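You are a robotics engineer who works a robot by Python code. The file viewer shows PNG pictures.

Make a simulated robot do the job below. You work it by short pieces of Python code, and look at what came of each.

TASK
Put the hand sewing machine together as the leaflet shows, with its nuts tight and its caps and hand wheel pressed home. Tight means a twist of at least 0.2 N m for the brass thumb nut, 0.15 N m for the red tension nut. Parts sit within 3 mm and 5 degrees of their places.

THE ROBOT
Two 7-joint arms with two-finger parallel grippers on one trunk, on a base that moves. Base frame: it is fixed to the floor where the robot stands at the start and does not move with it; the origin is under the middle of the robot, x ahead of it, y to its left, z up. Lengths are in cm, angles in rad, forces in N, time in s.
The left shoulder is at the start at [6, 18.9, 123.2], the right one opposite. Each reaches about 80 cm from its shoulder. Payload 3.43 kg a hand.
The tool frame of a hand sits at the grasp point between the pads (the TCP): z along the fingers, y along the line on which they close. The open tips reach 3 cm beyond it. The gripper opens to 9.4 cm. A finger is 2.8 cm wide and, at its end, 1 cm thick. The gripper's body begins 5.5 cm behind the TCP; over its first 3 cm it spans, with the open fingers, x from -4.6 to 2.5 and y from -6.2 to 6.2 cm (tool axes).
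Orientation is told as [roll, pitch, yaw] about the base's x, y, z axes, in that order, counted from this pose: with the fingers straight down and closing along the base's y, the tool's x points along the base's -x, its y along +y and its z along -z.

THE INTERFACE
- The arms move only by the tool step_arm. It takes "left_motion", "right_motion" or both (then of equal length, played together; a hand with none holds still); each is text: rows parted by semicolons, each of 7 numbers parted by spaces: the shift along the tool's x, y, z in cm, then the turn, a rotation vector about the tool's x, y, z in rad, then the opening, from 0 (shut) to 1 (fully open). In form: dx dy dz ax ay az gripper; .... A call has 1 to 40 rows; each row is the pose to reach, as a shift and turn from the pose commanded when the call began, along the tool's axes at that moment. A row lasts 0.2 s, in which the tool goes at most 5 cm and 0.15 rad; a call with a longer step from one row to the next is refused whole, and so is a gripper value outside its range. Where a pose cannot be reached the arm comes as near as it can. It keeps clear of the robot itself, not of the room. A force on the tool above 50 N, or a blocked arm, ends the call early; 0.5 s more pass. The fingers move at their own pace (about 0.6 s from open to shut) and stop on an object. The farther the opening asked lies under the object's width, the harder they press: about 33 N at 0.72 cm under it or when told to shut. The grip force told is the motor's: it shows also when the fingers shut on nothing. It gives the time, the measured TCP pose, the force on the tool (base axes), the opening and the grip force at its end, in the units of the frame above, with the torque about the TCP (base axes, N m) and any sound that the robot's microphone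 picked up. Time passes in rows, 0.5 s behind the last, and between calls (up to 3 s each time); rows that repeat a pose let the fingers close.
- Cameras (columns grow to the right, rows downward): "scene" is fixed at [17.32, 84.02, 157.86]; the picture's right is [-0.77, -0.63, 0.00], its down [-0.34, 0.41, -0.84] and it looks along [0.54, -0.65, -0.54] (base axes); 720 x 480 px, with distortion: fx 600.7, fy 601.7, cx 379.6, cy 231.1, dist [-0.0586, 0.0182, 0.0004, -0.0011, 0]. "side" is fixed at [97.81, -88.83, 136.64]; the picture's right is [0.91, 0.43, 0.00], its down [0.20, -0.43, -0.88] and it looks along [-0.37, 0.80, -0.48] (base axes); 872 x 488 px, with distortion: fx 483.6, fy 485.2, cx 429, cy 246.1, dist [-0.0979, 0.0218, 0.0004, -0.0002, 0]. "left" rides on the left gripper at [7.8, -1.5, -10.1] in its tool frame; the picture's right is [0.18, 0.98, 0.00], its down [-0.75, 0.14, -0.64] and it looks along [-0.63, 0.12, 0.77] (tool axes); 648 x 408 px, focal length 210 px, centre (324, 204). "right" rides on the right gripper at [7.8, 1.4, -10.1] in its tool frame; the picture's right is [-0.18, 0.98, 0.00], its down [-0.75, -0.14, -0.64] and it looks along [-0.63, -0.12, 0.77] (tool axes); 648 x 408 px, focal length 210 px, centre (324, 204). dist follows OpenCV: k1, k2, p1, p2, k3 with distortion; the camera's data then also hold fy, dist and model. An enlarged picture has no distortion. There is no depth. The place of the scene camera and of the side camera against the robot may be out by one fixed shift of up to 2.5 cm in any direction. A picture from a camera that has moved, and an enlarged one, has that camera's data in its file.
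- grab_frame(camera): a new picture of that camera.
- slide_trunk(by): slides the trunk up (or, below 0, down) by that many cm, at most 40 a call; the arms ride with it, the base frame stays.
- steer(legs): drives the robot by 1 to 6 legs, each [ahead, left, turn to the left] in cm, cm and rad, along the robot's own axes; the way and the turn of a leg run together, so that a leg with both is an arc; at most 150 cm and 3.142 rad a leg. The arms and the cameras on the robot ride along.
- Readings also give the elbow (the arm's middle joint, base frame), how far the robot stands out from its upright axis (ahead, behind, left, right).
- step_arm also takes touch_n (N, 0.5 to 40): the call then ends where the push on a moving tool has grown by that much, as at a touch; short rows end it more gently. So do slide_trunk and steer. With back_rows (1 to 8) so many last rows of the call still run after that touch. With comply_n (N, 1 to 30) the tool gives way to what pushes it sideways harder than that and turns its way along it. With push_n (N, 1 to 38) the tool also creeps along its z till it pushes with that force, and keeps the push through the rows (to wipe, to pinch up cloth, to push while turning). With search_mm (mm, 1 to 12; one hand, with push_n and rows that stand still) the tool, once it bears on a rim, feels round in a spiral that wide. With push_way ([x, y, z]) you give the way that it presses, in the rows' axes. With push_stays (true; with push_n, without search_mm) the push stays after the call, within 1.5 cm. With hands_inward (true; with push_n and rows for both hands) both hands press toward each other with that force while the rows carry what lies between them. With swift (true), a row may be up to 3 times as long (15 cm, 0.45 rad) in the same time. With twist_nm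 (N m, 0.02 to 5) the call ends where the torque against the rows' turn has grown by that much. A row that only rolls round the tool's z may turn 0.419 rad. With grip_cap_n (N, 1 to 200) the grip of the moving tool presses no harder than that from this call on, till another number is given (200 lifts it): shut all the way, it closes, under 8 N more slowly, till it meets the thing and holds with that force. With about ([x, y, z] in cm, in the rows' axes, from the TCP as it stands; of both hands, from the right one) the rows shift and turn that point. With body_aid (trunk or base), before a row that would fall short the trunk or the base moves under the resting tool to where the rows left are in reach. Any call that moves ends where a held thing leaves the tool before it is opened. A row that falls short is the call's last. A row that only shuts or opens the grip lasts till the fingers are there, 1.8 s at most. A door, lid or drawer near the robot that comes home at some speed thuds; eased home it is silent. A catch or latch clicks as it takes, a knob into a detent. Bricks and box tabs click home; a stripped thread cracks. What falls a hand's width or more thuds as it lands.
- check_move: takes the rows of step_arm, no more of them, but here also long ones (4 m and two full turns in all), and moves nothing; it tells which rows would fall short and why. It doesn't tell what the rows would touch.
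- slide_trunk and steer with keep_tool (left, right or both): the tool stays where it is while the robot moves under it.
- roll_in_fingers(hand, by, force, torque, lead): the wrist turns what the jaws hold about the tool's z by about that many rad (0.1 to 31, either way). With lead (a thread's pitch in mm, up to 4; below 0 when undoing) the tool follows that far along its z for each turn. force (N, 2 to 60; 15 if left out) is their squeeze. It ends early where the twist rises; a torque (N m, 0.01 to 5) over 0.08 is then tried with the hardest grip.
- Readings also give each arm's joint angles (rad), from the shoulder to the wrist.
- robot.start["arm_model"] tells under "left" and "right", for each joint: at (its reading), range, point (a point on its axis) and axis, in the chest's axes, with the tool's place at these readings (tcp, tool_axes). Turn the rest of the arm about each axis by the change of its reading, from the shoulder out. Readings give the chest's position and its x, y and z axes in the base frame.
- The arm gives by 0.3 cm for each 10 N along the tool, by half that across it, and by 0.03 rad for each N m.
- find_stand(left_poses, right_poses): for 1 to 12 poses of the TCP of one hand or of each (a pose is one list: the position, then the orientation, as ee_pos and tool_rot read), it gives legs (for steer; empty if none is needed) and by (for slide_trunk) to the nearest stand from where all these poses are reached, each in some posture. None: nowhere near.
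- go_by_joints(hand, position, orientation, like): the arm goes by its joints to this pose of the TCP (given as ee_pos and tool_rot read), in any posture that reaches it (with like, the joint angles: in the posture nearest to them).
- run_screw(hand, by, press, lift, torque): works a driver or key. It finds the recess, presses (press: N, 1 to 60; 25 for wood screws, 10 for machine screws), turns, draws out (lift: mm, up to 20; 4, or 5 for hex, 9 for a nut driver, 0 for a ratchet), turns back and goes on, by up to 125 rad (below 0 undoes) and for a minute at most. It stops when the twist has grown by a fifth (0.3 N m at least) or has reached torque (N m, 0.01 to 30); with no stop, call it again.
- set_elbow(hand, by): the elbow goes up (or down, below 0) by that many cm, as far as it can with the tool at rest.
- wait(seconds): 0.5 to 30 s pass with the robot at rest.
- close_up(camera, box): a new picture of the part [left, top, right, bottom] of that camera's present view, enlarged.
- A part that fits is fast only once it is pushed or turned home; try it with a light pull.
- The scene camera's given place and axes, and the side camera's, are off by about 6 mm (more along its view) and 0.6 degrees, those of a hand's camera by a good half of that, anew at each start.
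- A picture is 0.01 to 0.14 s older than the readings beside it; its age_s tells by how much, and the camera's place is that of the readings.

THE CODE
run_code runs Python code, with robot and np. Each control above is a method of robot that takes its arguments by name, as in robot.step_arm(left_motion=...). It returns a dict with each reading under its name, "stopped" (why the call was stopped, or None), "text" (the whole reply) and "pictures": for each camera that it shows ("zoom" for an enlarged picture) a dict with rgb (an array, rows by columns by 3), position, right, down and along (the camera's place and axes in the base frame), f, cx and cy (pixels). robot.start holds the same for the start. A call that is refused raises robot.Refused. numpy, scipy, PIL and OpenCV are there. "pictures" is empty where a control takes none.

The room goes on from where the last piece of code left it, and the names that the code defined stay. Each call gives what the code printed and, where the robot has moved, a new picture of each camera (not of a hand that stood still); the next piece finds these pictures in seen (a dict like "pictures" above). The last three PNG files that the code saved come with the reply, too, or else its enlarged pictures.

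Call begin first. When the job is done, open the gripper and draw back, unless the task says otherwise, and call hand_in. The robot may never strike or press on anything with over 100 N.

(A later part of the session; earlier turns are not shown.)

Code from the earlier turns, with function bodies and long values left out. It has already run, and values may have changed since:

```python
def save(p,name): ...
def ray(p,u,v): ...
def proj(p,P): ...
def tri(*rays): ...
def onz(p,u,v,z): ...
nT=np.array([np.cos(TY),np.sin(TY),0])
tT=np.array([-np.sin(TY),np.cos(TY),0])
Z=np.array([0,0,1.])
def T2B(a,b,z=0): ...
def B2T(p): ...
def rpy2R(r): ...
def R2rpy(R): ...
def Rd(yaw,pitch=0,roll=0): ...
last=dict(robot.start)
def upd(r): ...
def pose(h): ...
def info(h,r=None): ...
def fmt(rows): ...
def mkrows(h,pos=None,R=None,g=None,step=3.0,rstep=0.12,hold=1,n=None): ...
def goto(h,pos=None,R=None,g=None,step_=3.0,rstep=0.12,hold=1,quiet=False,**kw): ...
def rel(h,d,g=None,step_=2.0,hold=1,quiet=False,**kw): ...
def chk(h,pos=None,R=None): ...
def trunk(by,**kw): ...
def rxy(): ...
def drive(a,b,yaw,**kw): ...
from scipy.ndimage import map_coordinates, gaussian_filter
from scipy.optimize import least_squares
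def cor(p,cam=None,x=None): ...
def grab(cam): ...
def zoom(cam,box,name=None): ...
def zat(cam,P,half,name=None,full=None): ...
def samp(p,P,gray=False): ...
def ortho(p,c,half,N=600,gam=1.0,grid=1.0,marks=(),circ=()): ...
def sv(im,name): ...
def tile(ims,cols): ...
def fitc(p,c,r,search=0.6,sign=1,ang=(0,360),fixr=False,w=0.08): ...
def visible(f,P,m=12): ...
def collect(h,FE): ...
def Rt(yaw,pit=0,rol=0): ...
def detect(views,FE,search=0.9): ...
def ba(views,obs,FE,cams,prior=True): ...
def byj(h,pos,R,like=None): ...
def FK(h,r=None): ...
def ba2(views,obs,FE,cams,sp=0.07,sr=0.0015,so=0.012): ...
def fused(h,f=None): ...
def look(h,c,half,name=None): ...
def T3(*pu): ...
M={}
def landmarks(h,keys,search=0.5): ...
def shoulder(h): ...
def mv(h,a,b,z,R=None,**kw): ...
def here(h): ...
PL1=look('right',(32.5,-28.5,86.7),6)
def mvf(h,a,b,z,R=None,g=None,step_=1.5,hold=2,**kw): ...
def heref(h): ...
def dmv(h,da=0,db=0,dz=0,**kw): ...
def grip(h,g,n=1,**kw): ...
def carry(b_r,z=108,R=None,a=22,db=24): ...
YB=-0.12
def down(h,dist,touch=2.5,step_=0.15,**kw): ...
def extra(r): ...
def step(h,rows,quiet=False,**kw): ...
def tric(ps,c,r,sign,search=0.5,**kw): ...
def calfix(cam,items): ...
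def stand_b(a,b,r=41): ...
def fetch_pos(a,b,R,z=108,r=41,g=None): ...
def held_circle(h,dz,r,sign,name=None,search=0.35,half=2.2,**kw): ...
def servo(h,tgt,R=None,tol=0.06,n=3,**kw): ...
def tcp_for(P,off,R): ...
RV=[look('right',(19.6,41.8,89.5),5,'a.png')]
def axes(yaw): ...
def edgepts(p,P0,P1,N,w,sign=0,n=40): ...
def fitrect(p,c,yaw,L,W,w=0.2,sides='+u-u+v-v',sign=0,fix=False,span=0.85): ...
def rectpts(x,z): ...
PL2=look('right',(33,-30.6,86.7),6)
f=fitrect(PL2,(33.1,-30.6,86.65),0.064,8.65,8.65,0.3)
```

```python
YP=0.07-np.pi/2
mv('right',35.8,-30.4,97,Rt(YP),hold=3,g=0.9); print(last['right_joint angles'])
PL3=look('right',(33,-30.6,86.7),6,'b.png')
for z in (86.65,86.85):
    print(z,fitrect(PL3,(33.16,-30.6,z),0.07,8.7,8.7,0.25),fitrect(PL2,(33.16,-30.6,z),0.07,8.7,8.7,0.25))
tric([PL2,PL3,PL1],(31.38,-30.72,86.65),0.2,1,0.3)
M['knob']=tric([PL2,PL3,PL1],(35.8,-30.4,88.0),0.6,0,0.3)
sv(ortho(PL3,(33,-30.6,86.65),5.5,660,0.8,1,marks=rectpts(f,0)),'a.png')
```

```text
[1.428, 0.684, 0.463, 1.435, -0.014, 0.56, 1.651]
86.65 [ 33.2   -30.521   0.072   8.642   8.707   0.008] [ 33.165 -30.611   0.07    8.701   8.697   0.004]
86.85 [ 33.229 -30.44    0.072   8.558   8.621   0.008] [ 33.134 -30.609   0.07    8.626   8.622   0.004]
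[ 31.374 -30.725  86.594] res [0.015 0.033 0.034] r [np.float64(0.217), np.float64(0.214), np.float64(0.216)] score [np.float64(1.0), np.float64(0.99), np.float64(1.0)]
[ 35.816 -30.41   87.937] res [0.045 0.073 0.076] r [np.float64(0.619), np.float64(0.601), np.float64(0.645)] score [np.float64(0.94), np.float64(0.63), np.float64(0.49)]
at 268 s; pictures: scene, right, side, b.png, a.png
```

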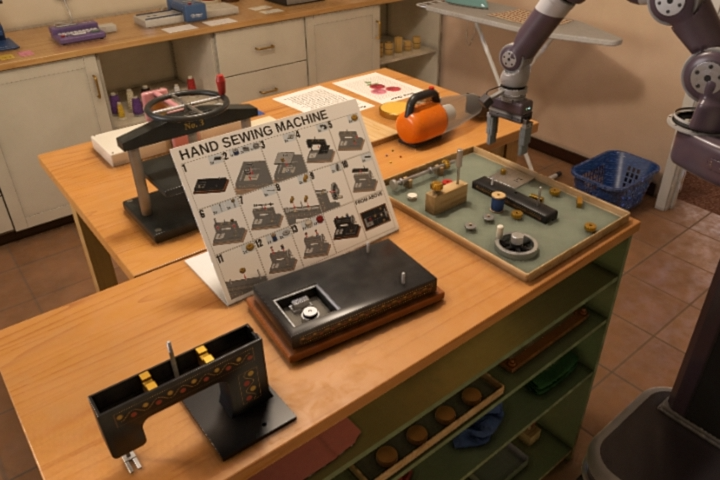

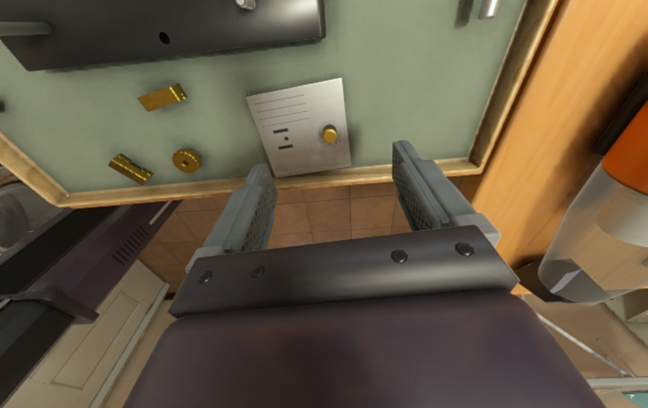

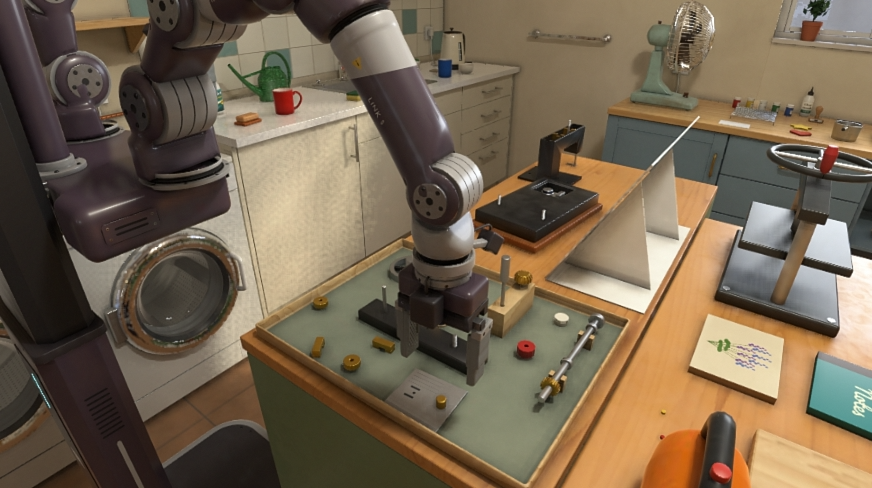

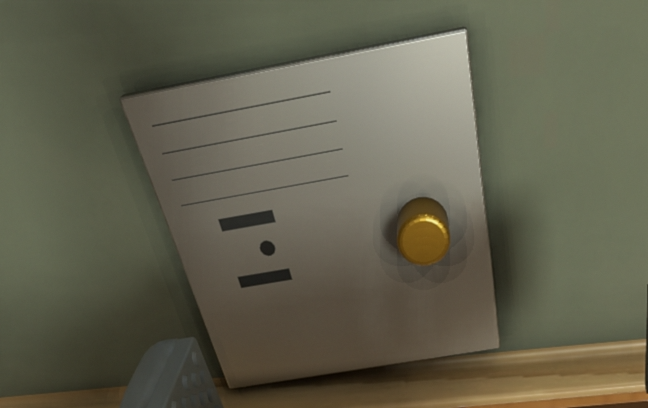

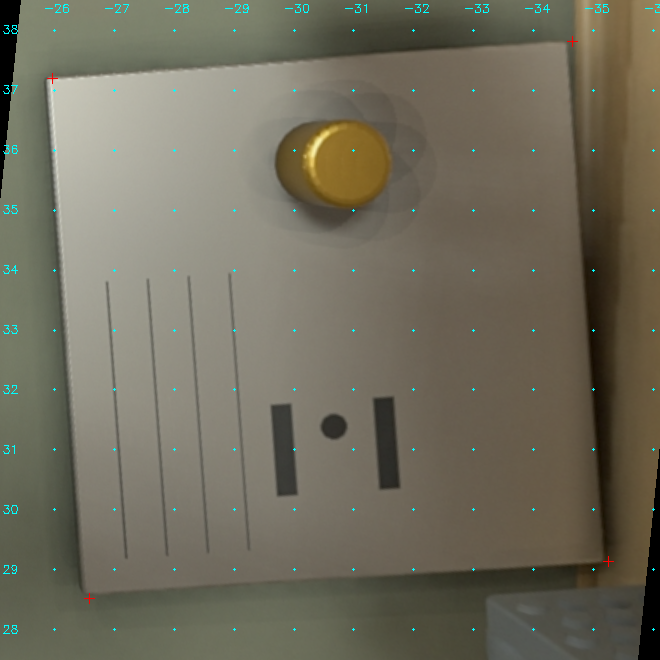

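```python
R=Rt(YP)
mv('right',35.82,-30.41,93,R,g=0.3,hold=1)
servo('right',tcp_for((35.82,-30.41,89.8),(0,0.05,0),R),R,touch_n=4)
grip('right',0.04); zg=heref('right')[2]; print(zg)
dmv('right',db=0.15,dz=1,step_=0.5); dmv('right',dz=5,hold=4); info('right')
t=here('right'); p=look('right',(t[0]-2.6,t[1],t[2]-3.1),6,'b.png'); t=B2T(p['pose'][0]); dzp=zg-86.62
f=fitrect(p,(t[0]-2.65,t[1]-0.19,t[2]-dzp),0.07,8.7,8.7,0.3,span=0.7); print(t,f)
sv(ortho(p,(t[0]-2.6,t[1],t[2]-dzp),5.5,660,0.8,1,marks=rectpts(f,0)),'a.png')
```

```text
servo [ 35.828 -30.59   89.817] err [ 0.058 -0.177  0.017]
right pos [79.87, -47.21, 89.87] rpy [-0.002, 0.001, -1.696] F [0.5, -1.1, 1.3] M [0.01, 0.02, 0.02] w 1.32 gf 29.4 stop: None
89.88682806477422
right pos [80.05, -46.98, 95.72] rpy [0.0, 0.001, -1.696] F [-0.2, 0.4, -3.1] M [-0.02, -0.09, 0.0] w 1.32 gf 29.6 stop: None
[ 35.987 -30.289  95.726] [ 33.338 -30.434   0.07    8.765   8.824   0.012]
at 276 s; pictures: scene, right, side, b.png, a.png
```

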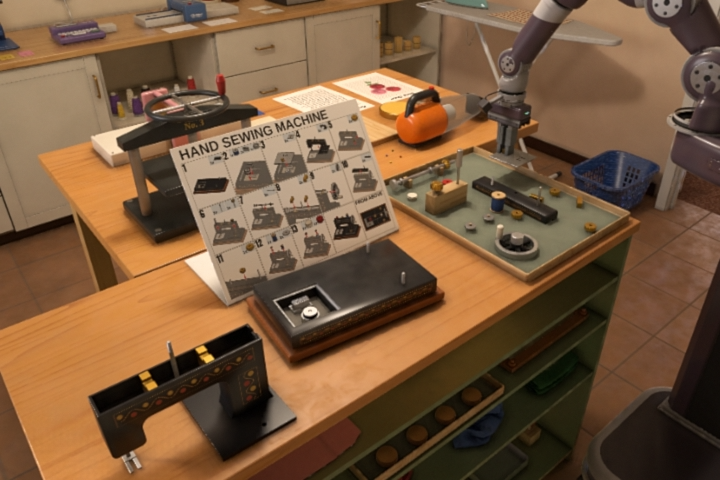

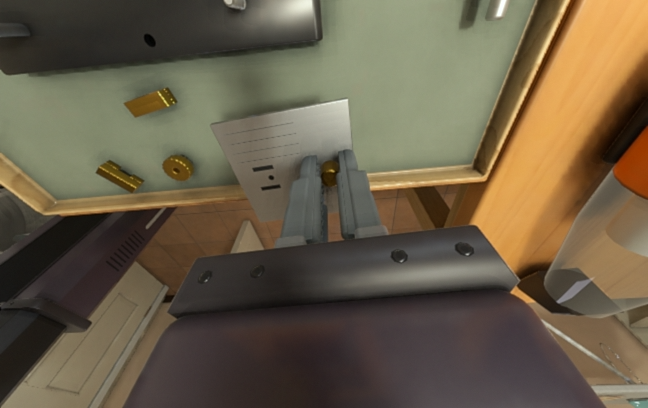

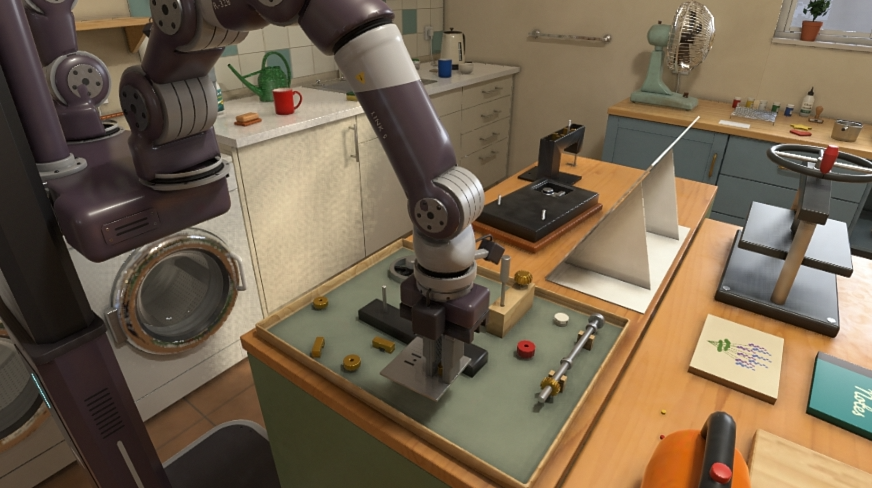

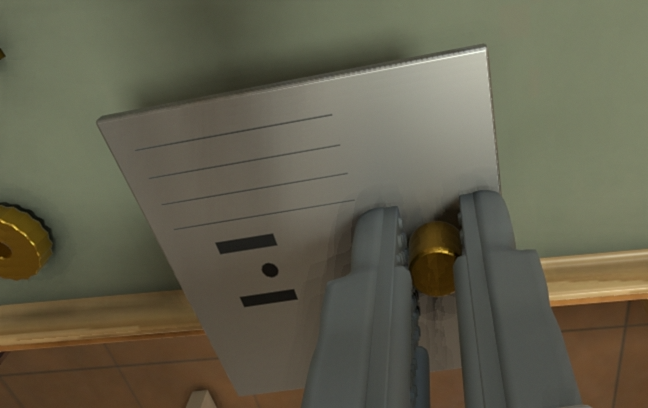

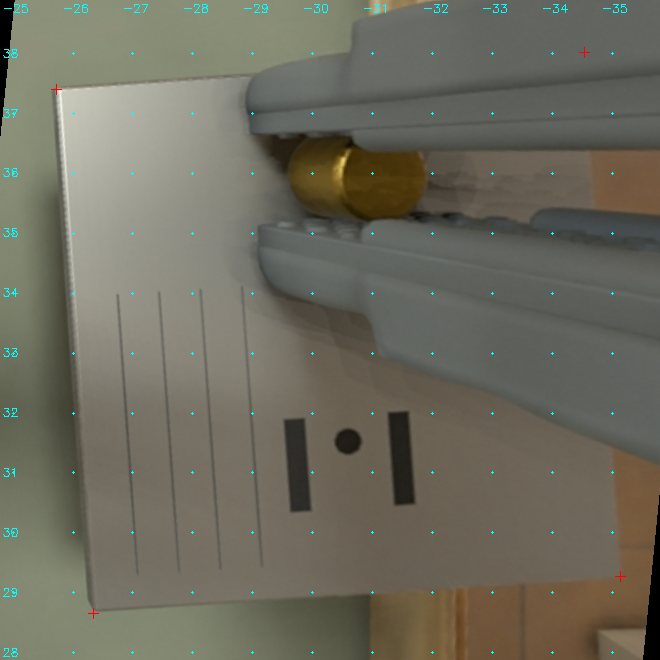

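```python
YB=-0.123
offp=p['pose'][1].T@(-2.62*nT-0.12*tT-3.17*Z); print(offp)
R=Rt(YB+np.pi/2)
mv('right',here('right')[0],here('right')[1],108,hold=0)
carry(3,R=R); print(last['right_joint angles'])
tg=tcp_for((19.45,41.93,90.8+1.0),offp,R); print(tg)
mv('right',tg[0],tg[1],102,R,hold=0); servo('right',tg,R,touch_n=3)
def cmp_plate():
    t=here('right'); p=look('right',(19.45,41,91),6.2,'b.png'); t=B2T(p['pose'][0]); pc=B2T(p['pose'][0]+p['pose'][1]@offp)
    f=fitrect(p,pc,YB,8.7,8.7,0.2,span=0.6,sides='+u-v'); print('plate',pc,f); print('hole',fitc(p,pc+np.array([1.786,-0.22,0]),0.215,0.25,1)[:3]-[1.786,-0.22,0])
    q=look('right',M['studN'],1.5); 
    sv(ortho(p,(19.45,41,90.8),6,720,0.7,1,marks=rectpts([19.45,41.93,YB,8.9,8.9],0)),'a.png'); return p
p=cmp_plate()
```

```text
[ 0.07  -2.622  3.17 ]
robot at [-26.019   3.638] 1.374 None
[0.887, 0.295, 0.459, 1.707, 0.003, 0.686, -0.764]
[16.857 42.321 94.97 ]
servo [16.815 42.235 94.961] err [-0.042 -0.087 -0.009]
plate [19.411 41.838 91.794] [19.372 41.741 -0.128  8.7    8.701  0.003]
hole [19.381 41.788  0.215]
at 292 s; pictures: scene, right, left, side, b.png, a.png
```

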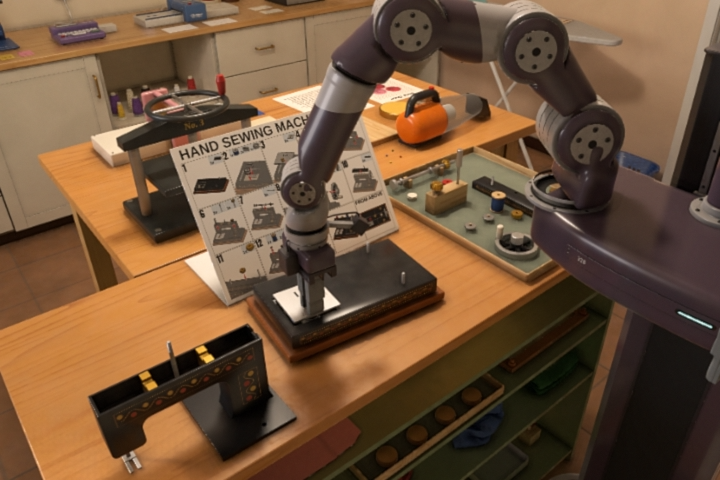

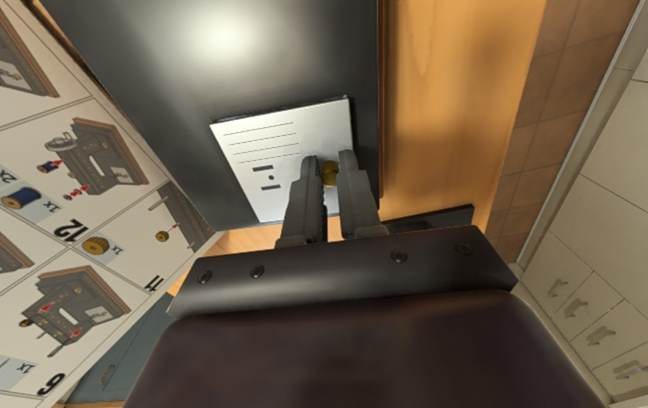

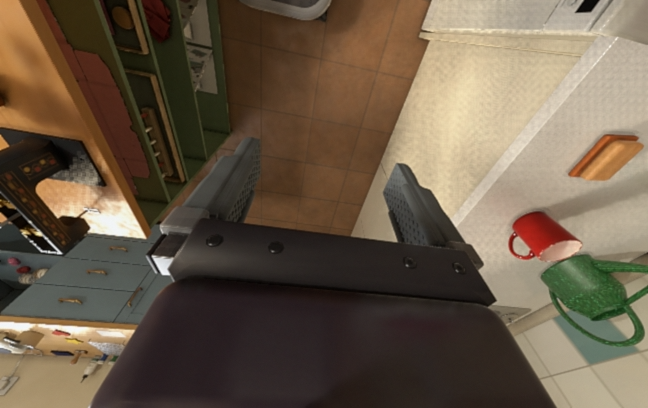

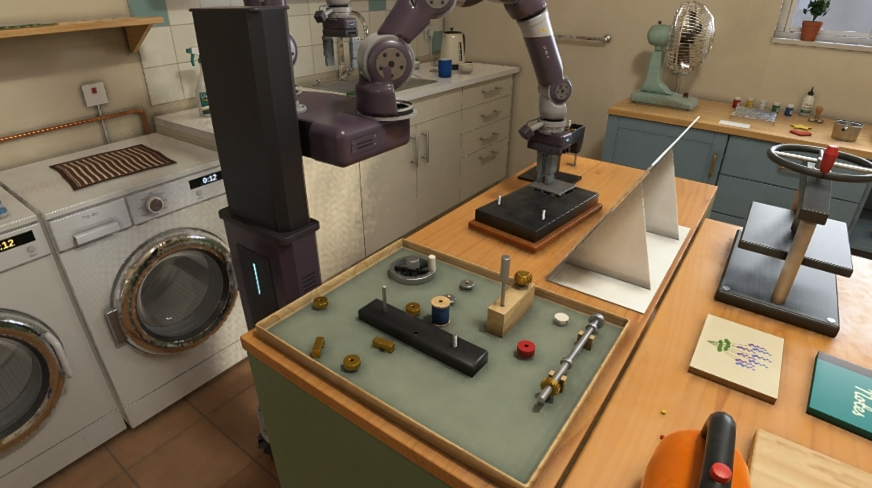

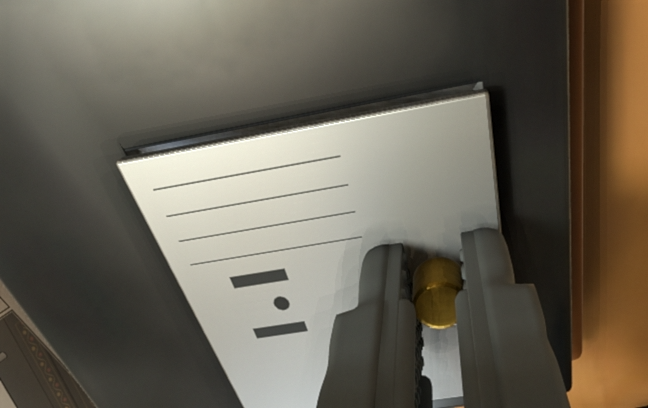

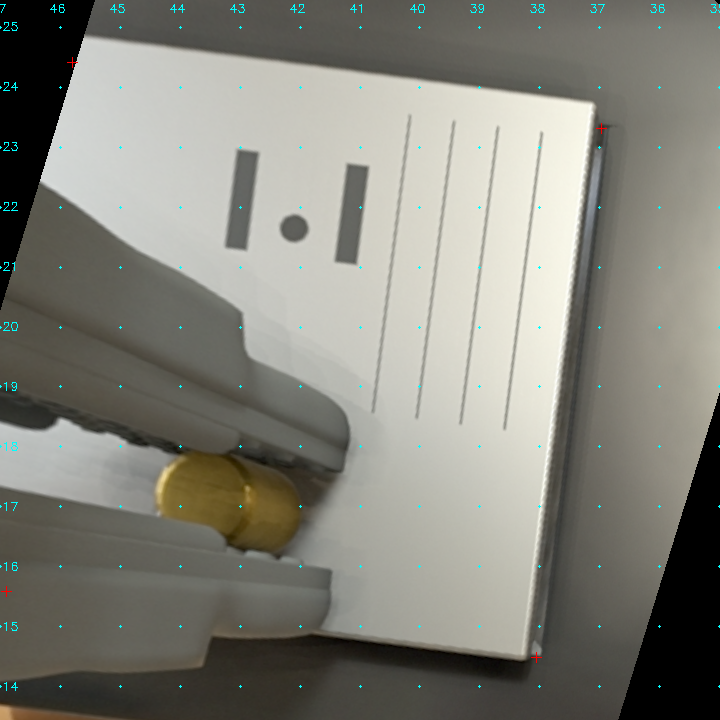

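```python
dmv('right',0.08,0.02,0,hold=1)
down('right',1.5,3.0,0.08)
r=upd(robot.wait(seconds=0.6)); info('right')
p=look('right',(19.45,41,91),6.2,'b.png')
```

```text
stop: stopped in row 15 (right hand): the force on the tool changed by as much as was asked; the
at [16.797 42.363 93.957] F [1.4, -0.1, -2.4] touched
right pos [75.75, 27.99, 93.87] rpy [-0.002, 0.002, 1.251] F [0.3, -0.4, -2.1] M [0.01, -0.05, -0.01] w 1.32 gf 29.7 stop: None
at 296 s; pictures: scene, right, side, b.png
```

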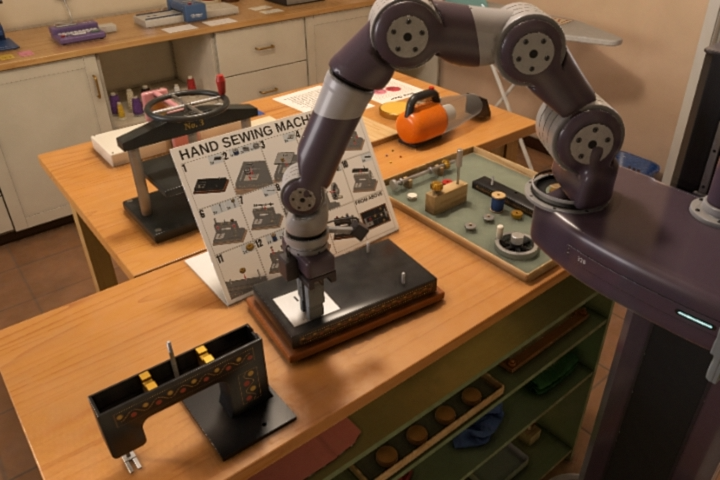

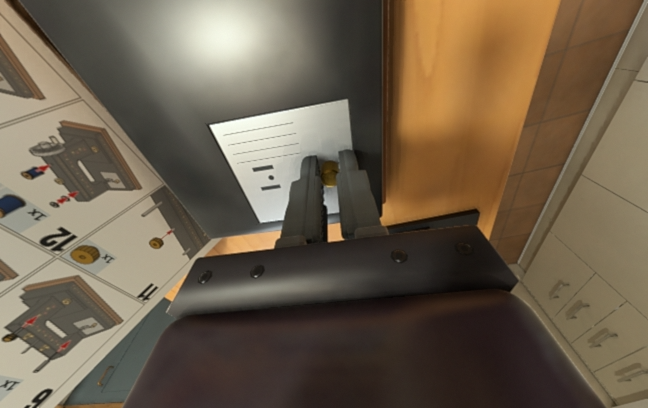

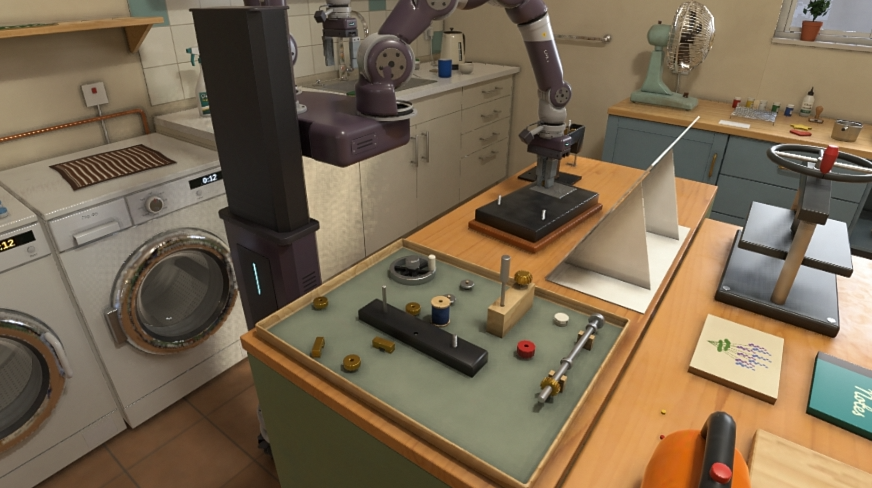

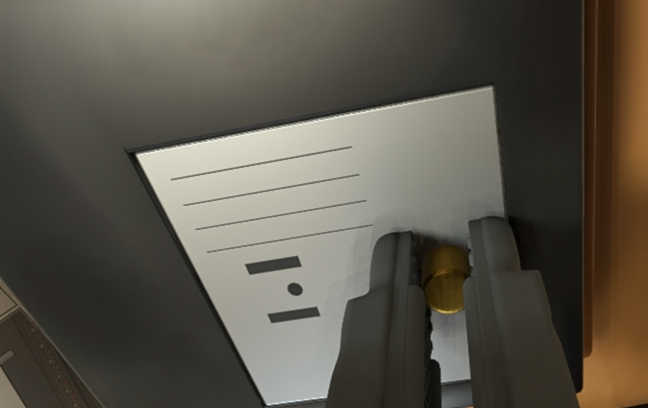

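```python
dmv('right',0.08,-0.03,0,hold=1); down('right',0.6,5.0,0.06)
grip('right',0.3,1,quiet=True); dmv('right',dz=4,step_=1)
mv('right',19.5,41,99,Rt(1.45),hold=3,g=1); RV=[look('right',(19.45,41.9,90.8),6)]
mv('right',20,41.5,100,Rt(0),hold=3); RV.append(look('right',(19.45,41.9,90.8),6,'b.png'))
tric(RV,(21.24,41.7,90.8),0.215,1,0.4)
for p in RV: print(fitrect(p,(19.45,41.9,90.8),YB,8.7,8.7,0.2,sign=-1))
a=zat('scene',T2B(19.45,41.9,90.8),7,'a.png')
```

```text
stop: stopped in row 5 (right hand): the force on the tool changed by as much as was asked; the 
at [16.893 42.393 94.037] F [-1.4, 1.0, -0.4] touched
[21.313 41.726 90.769] res [0.049 0.049] r [np.float64(0.216), np.float64(0.217)] score [np.float64(1.0), np.float64(1.0)]
[19.484 41.881 -0.12   8.676  8.719  0.004]
[19.554 41.963 -0.119  8.712  8.742  0.003]
at 305 s; pictures: scene, right, side, b.png, a.png
```

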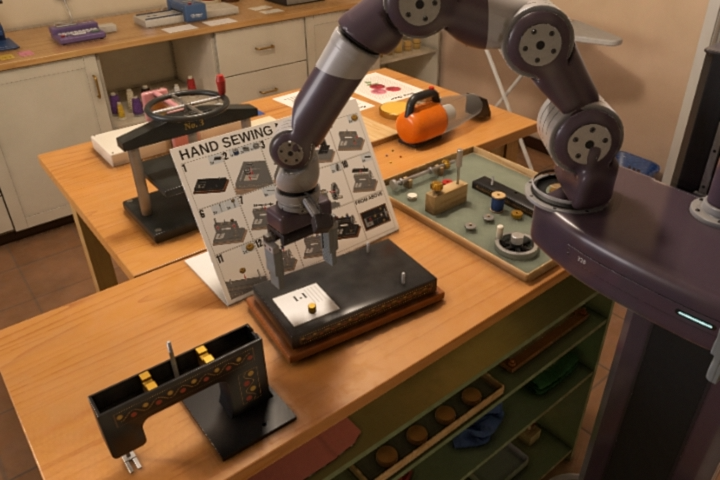

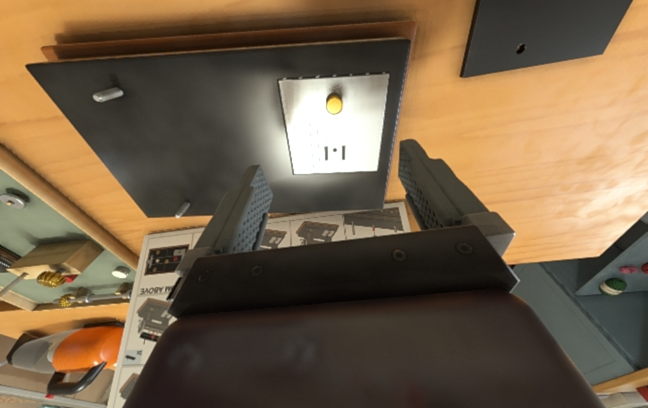

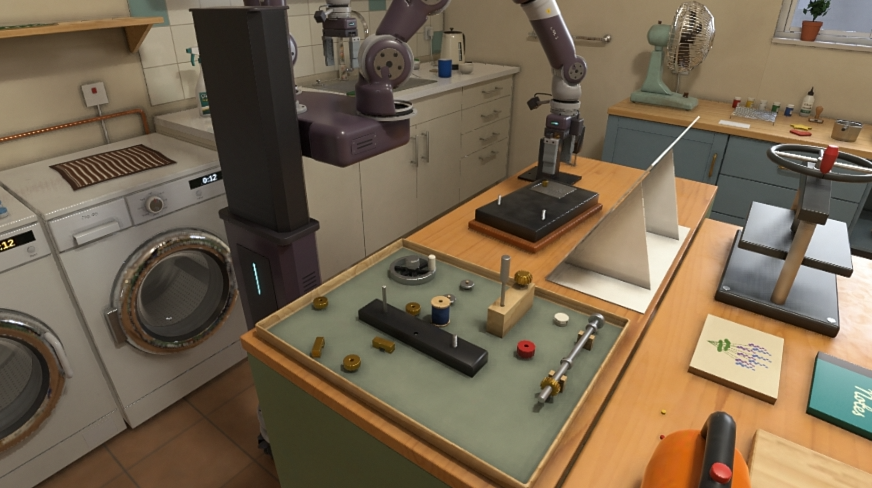

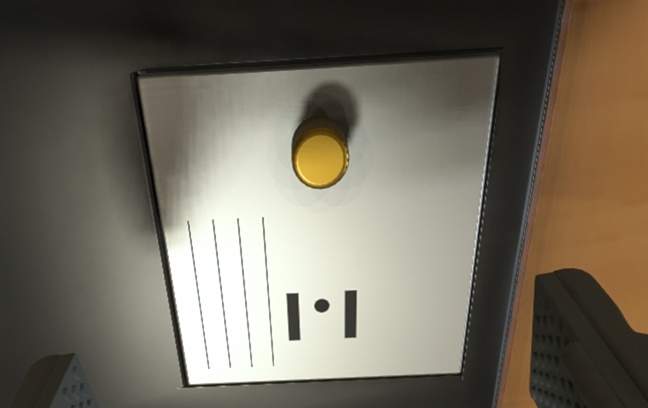

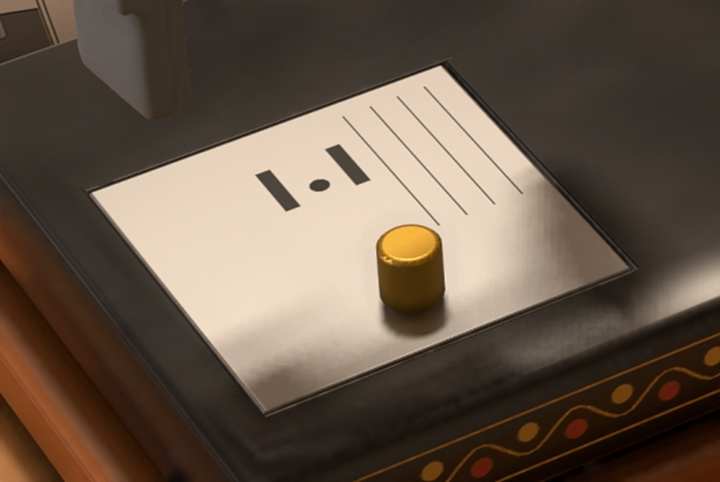

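```python
carry(22,z=112,R=Rt(0))
mv('right',18,62,110,Rt(0),hold=3); print(last['right_joint angles'])
AV=[look('right',(11,66,97),14,'a.png')]; AF=[look('right',(10.5,60,87),8)]
mv('right',10.5,62,108,Rt(1.57),hold=3); print(last['right_joint angles'])
AV.append(look('right',(11,66,97),14,'b.png')); AF.append(look('right',(10.5,60,87),8))
sv(tile([ortho(p,(11,67,99.3),13,480,0.6,2) for p in AV],2),'c.png')
```

```text
robot at [-25.979  22.56 ] 1.376 None
[0.644, 0.389, 0.394, 1.541, 0.0, 0.817, 0.929]
[0.492, 0.293, 0.476, 1.691, -0.002, 0.681, -0.49]
at 315 s; pictures: scene, right, left, side, a.png, b.png, c.png
```

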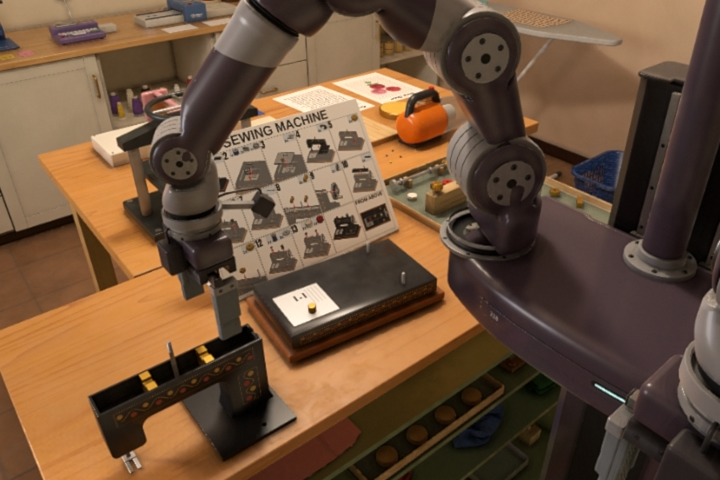

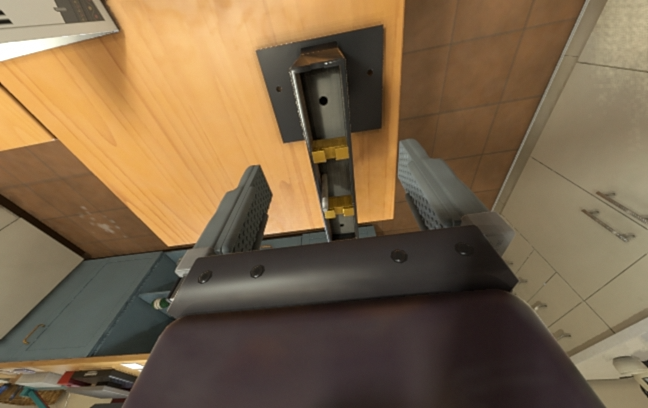

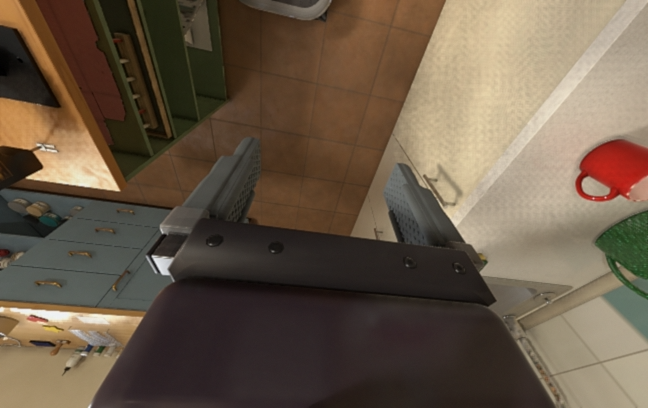

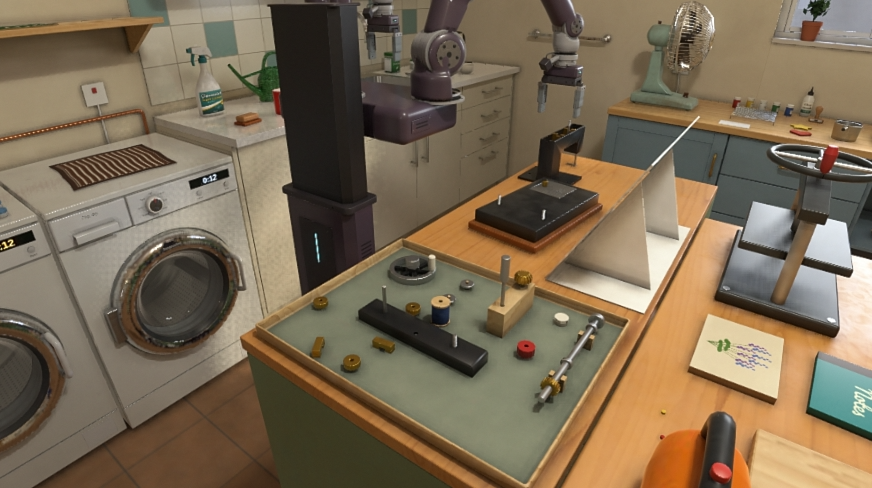

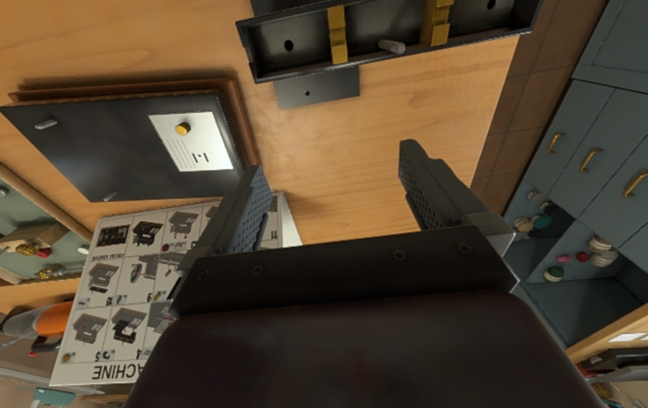

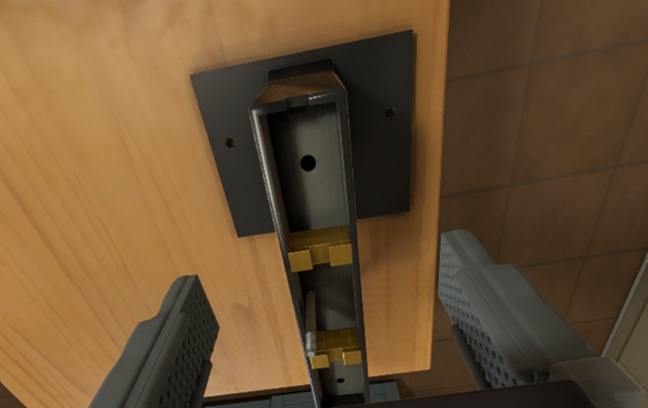

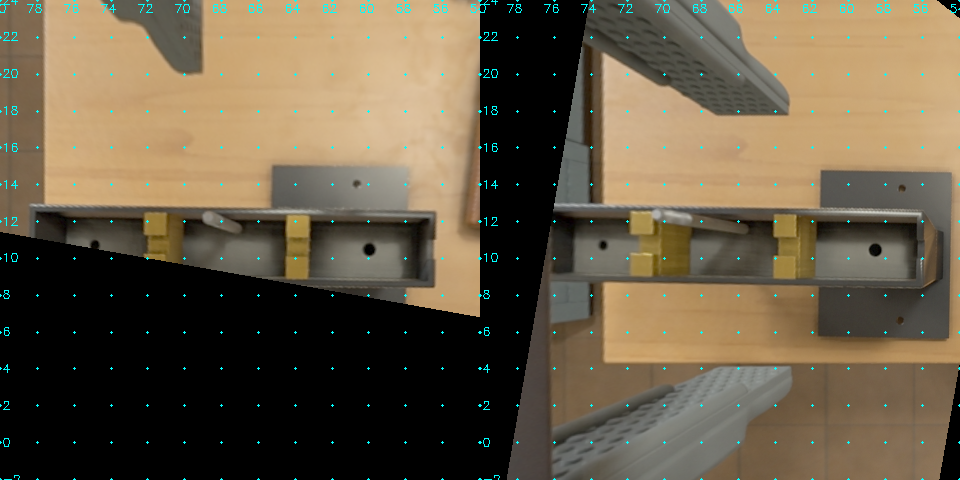

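```python
AH={k:[] for k in ('hN','hF','bev','ndl','stud')}
AP={'hN':(4.47,59.65,86.75),'hF':(16.5,59.5,86.75),'bev':(10.5,59.6,95.5),'ndl':(10.8,76,95.5),'stud':(12.07,67.96,102.15)}
def shots(keys):
    for k in keys: AH[k].append(look('right',AP[k],1.8))
shots(['hN','hF','bev','stud'])
RIM=[look('right',(10.6,60,99),5)]
mv('right',10.5,67,109,Rt(1.57),hold=3); shots(['hN','hF','bev','stud','ndl']); RIM.append(look('right',(10.6,66,99),9))
mv('right',14,72,110,Rt(0.9),hold=3); shots(['stud','ndl']); 
mv('right',16.5,67,110,Rt(0),hold=3); shots(['hF','bev','stud','ndl']); RIM.append(look('right',(10.6,67,99),12)); print(last['right_joint angles'])
ims=[]
for k in AH:
    for p in AH[k][:4]: ims.append(ortho(p,AP[k],1.6,200,0.55,1))
    ims+= [np.zeros((200,200,3),np.uint8)]*(4-len(AH[k][:4]))
sv(tile(ims,4),'a.png')
```

```text
[0.562, 0.513, 0.325, 1.408, 0.003, 0.888, 1.007]
at 321 s; pictures: scene, right, side, a.png
```

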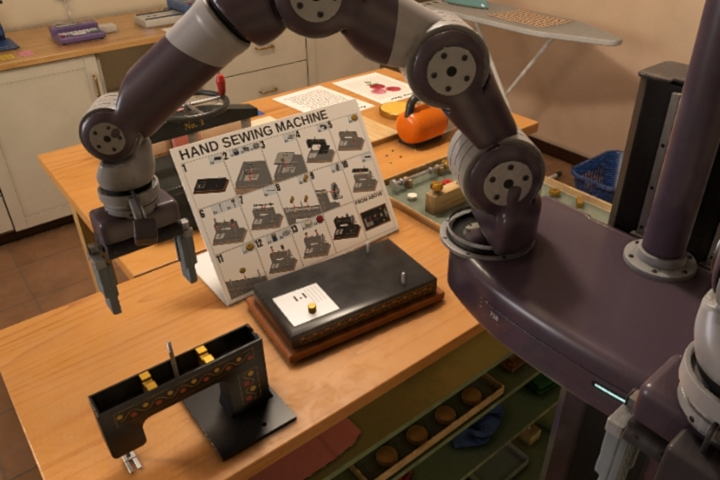

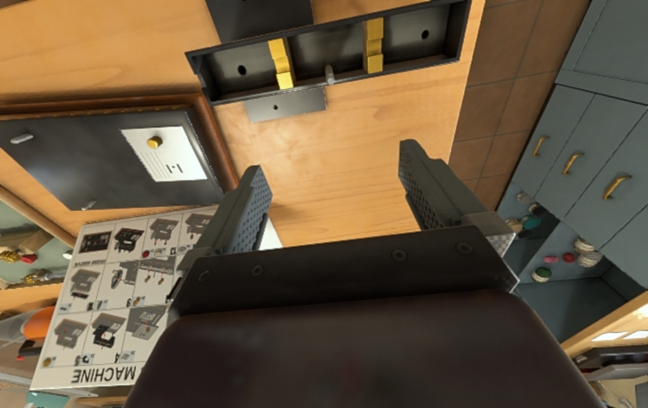

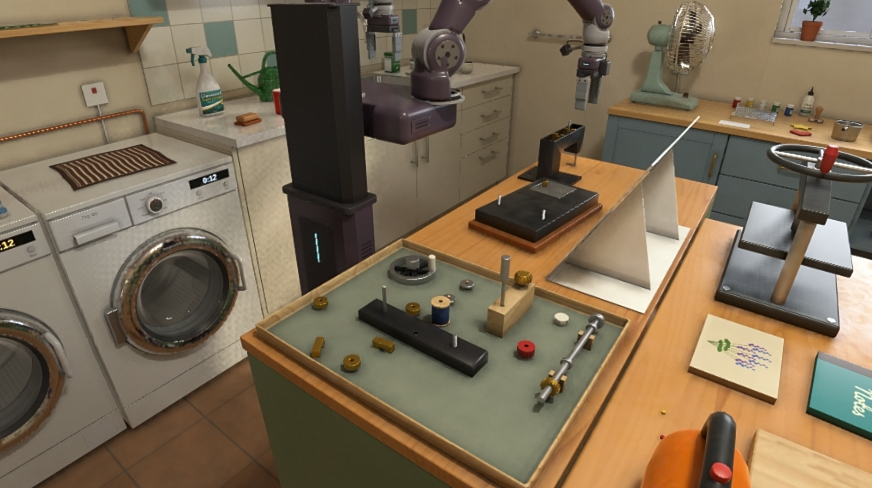

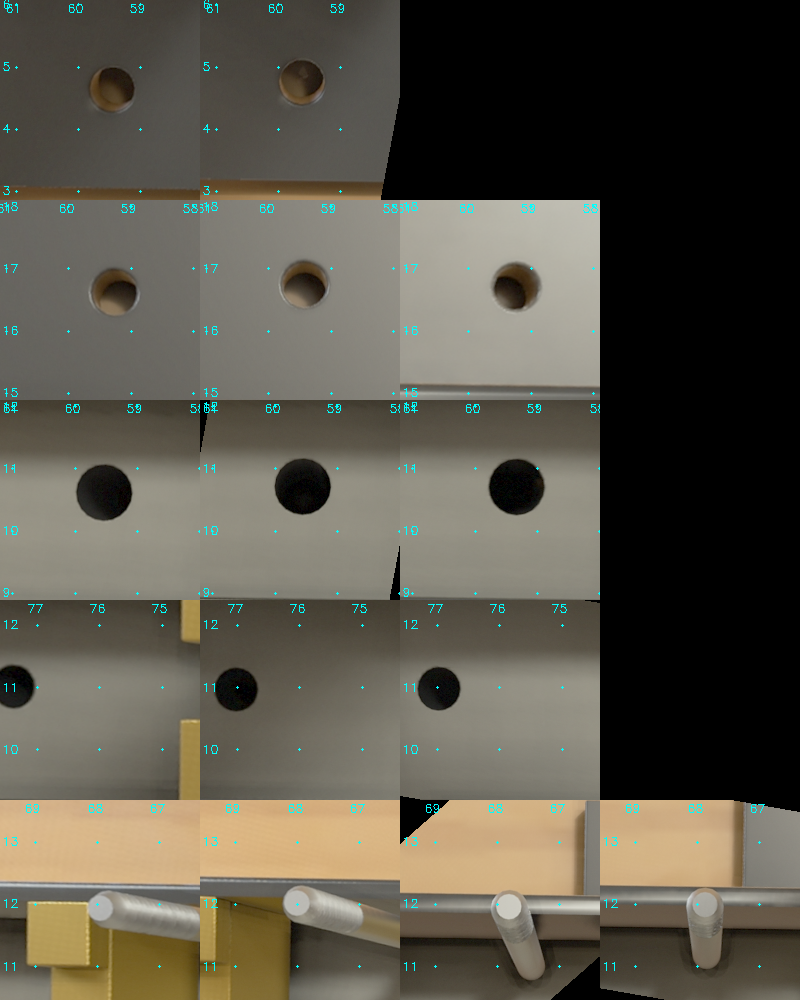

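```python
def mapfit(H,F,search=0.4,sp=0.05,known={}):
    "H: name->list of pictures, F: name->(a,b,z,r,sign). per-pose shift is solved too"
    F={k:list(v) for k,v in F.items()}
    for it in range(2):
        ob=[];poses=[]
        for k,ps in H.items():
            for p in ps:
                c=F[k]; f=fitc(p,c[:3],c[3],search if it==0 else 0.25,c[4])
                if f[4]<0.3 or f[3]>0.025: 
                    if it: print('rej',k,f)
                    continue
                key=tuple(np.round(p['position'],3))
                if key not in poses: poses.append(key)
                d=T2B(f[0],f[1],c[2])-p['position']; ob.append((k,poses.index(key),p['position'],d/np.linalg.norm(d),f[2]))
        ks=list(H); n=3*len(ks)
        def res(x):
            o=[]
            for k,v,pos,d,_ in ob: o+=list(np.cross(T2B(*x[3*ks.index(k):3*ks.index(k)+3])-pos-x[n+3*v:n+3*v+3],d)/0.012)
            for k in ks: o+=list((x[3*ks.index(k):3*ks.index(k)+3]-(known[k] if k in known else F[k][:3]))/(0.03 if k in known else 2))
            return np.r_[o,x[n:]/sp]
        s=least_squares(res,np.r_[np.concatenate([F[k][:3] for k in ks]),np.zeros(3*len(poses))],loss='soft_l1',f_scale=2)
        for i,k in enumerate(ks): F[k][:3]=s.x[3*i:3*i+3]
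    for k in ks: print(k,np.array(F[k][:3]),'r',np.round([o[4] for o in ob if o[0]==k],3))
    print('rms',np.sqrt(np.mean(s.fun[:3*len(ob)]**2))*0.012,'shifts',np.abs(s.x[n:]).max())
    return {k:np.array(F[k][:3]) for k in ks}
AG=mapfit(AH,{'hN':(4.7,59.5,86.75,0.36,0),'hF':(16.7,59.3,86.75,0.38,1),'bev':(10.67,59.45,95.5,0.44,1),'ndl':(11,77.1,95.5,0.34,1),'stud':(11.97,67.9,102.15,0.2,-1)})
print(np.linalg.norm(AG['hN']-AG['hF']),np.linalg.norm(M['studN']-M['studF']))
sv(tile([ortho(p,(10.7,61,99.2),5,480,0.5,1) for p in RIM],2),'a.png')
```

```text
hN [ 4.68  59.513 86.712] r [0.363 0.356]
hF [16.623 59.289 87.056] r [0.375 0.378 0.397]
bev [10.641 59.456 95.981] r [0.441 0.443 0.442]
ndl [10.895 76.674 96.34 ] r [0.336 0.338 0.336]
stud [ 11.965  67.877 102.271] r [0.203 0.206 0.2   0.235]
rms 0.009713026468398249 shifts 0.09335137116747727
11.949982188687093 12.139156157722239
at 321 s; pictures: a.png
```

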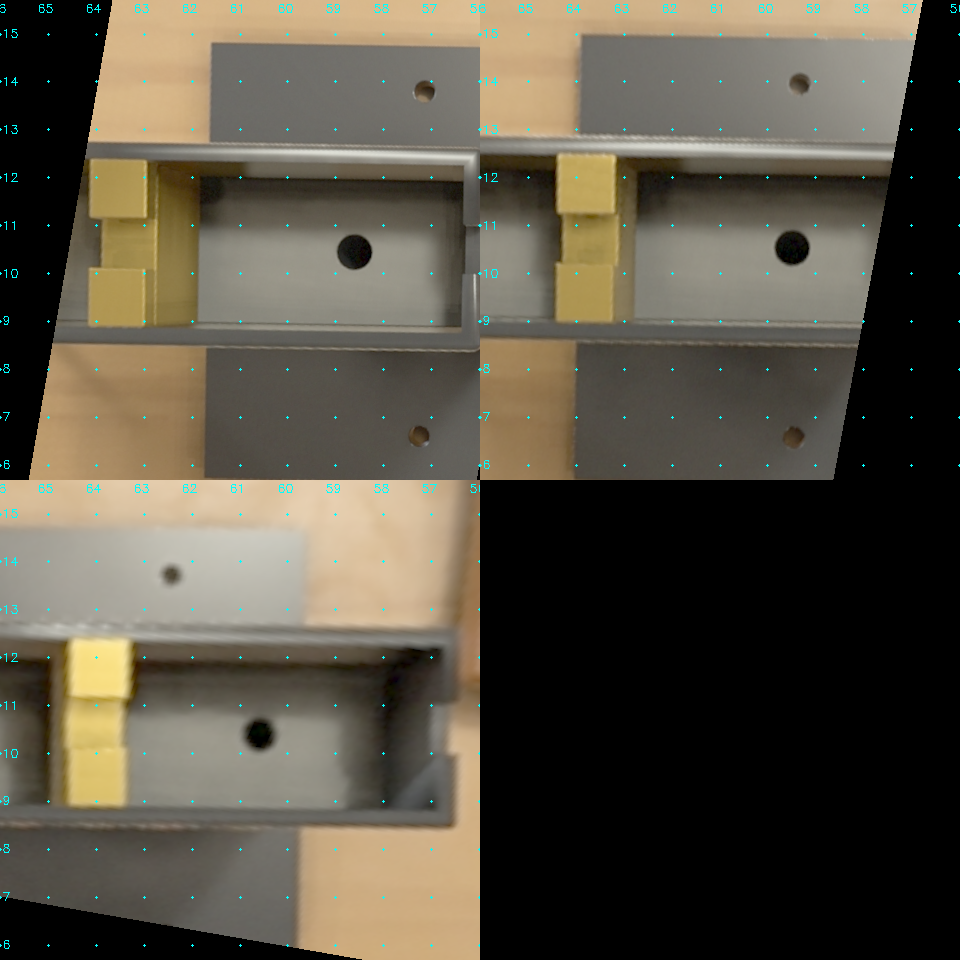

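```python
YA=-0.017; R=Rt(YA+np.pi/2)
mv('right',10.7,63.7,108,R,g=0.75,hold=1)
r=upd(robot.wait(seconds=1)); F0=np.array(r['right_ft_force']); M0=np.array(r['right_moment']); print(F0,M0)
servo('right',tcp_for((10.71,63.7,98.6),(0,0.05,0),R),R,touch_n=4)
grip('right',0.3); zg=heref('right')[2]; print(zg,heref('right'))
dmv('right',dz=2,step_=0.4,hold=2)
r=upd(robot.wait(seconds=1.5)); info('right'); Fw=np.array(r['right_ft_force']); Mw=np.array(r['right_moment'])
print('com offset a,b',(Mw@tT)/(-Fw[2])*100,-(Mw@nT)/(-Fw[2])*100,heref('right'))
a=zat('scene',T2B(10.7,67,93),15,'a.png')
```

```text
[ 0.5 -0.2 -0.3] [-0.03  0.03 -0.02]
servo [10.821 63.728 98.554] err [ 0.061  0.029 -0.046]
right pos [74.06, 50.13, 98.53] rpy [0.003, 0.0, 1.354] F [0.6, 3.0, -0.9] M [-0.09, 0.26, -0.06] w 4.84 gf 33.1 stop: None
98.58184898210641 [10.78  63.754 98.582]
right pos [74.01, 50.2, 100.58] rpy [-0.001, 0.005, 1.356] F [0.2, 0.4, -12.8] M [-0.07, 0.0, 0.0] w 4.84 gf 33.2 stop: None
com offset a,b -0.10811126213448054 0.5360822890421671 [ 10.827  63.859 100.555]
at 335 s; pictures: scene, right, side, a.png
```

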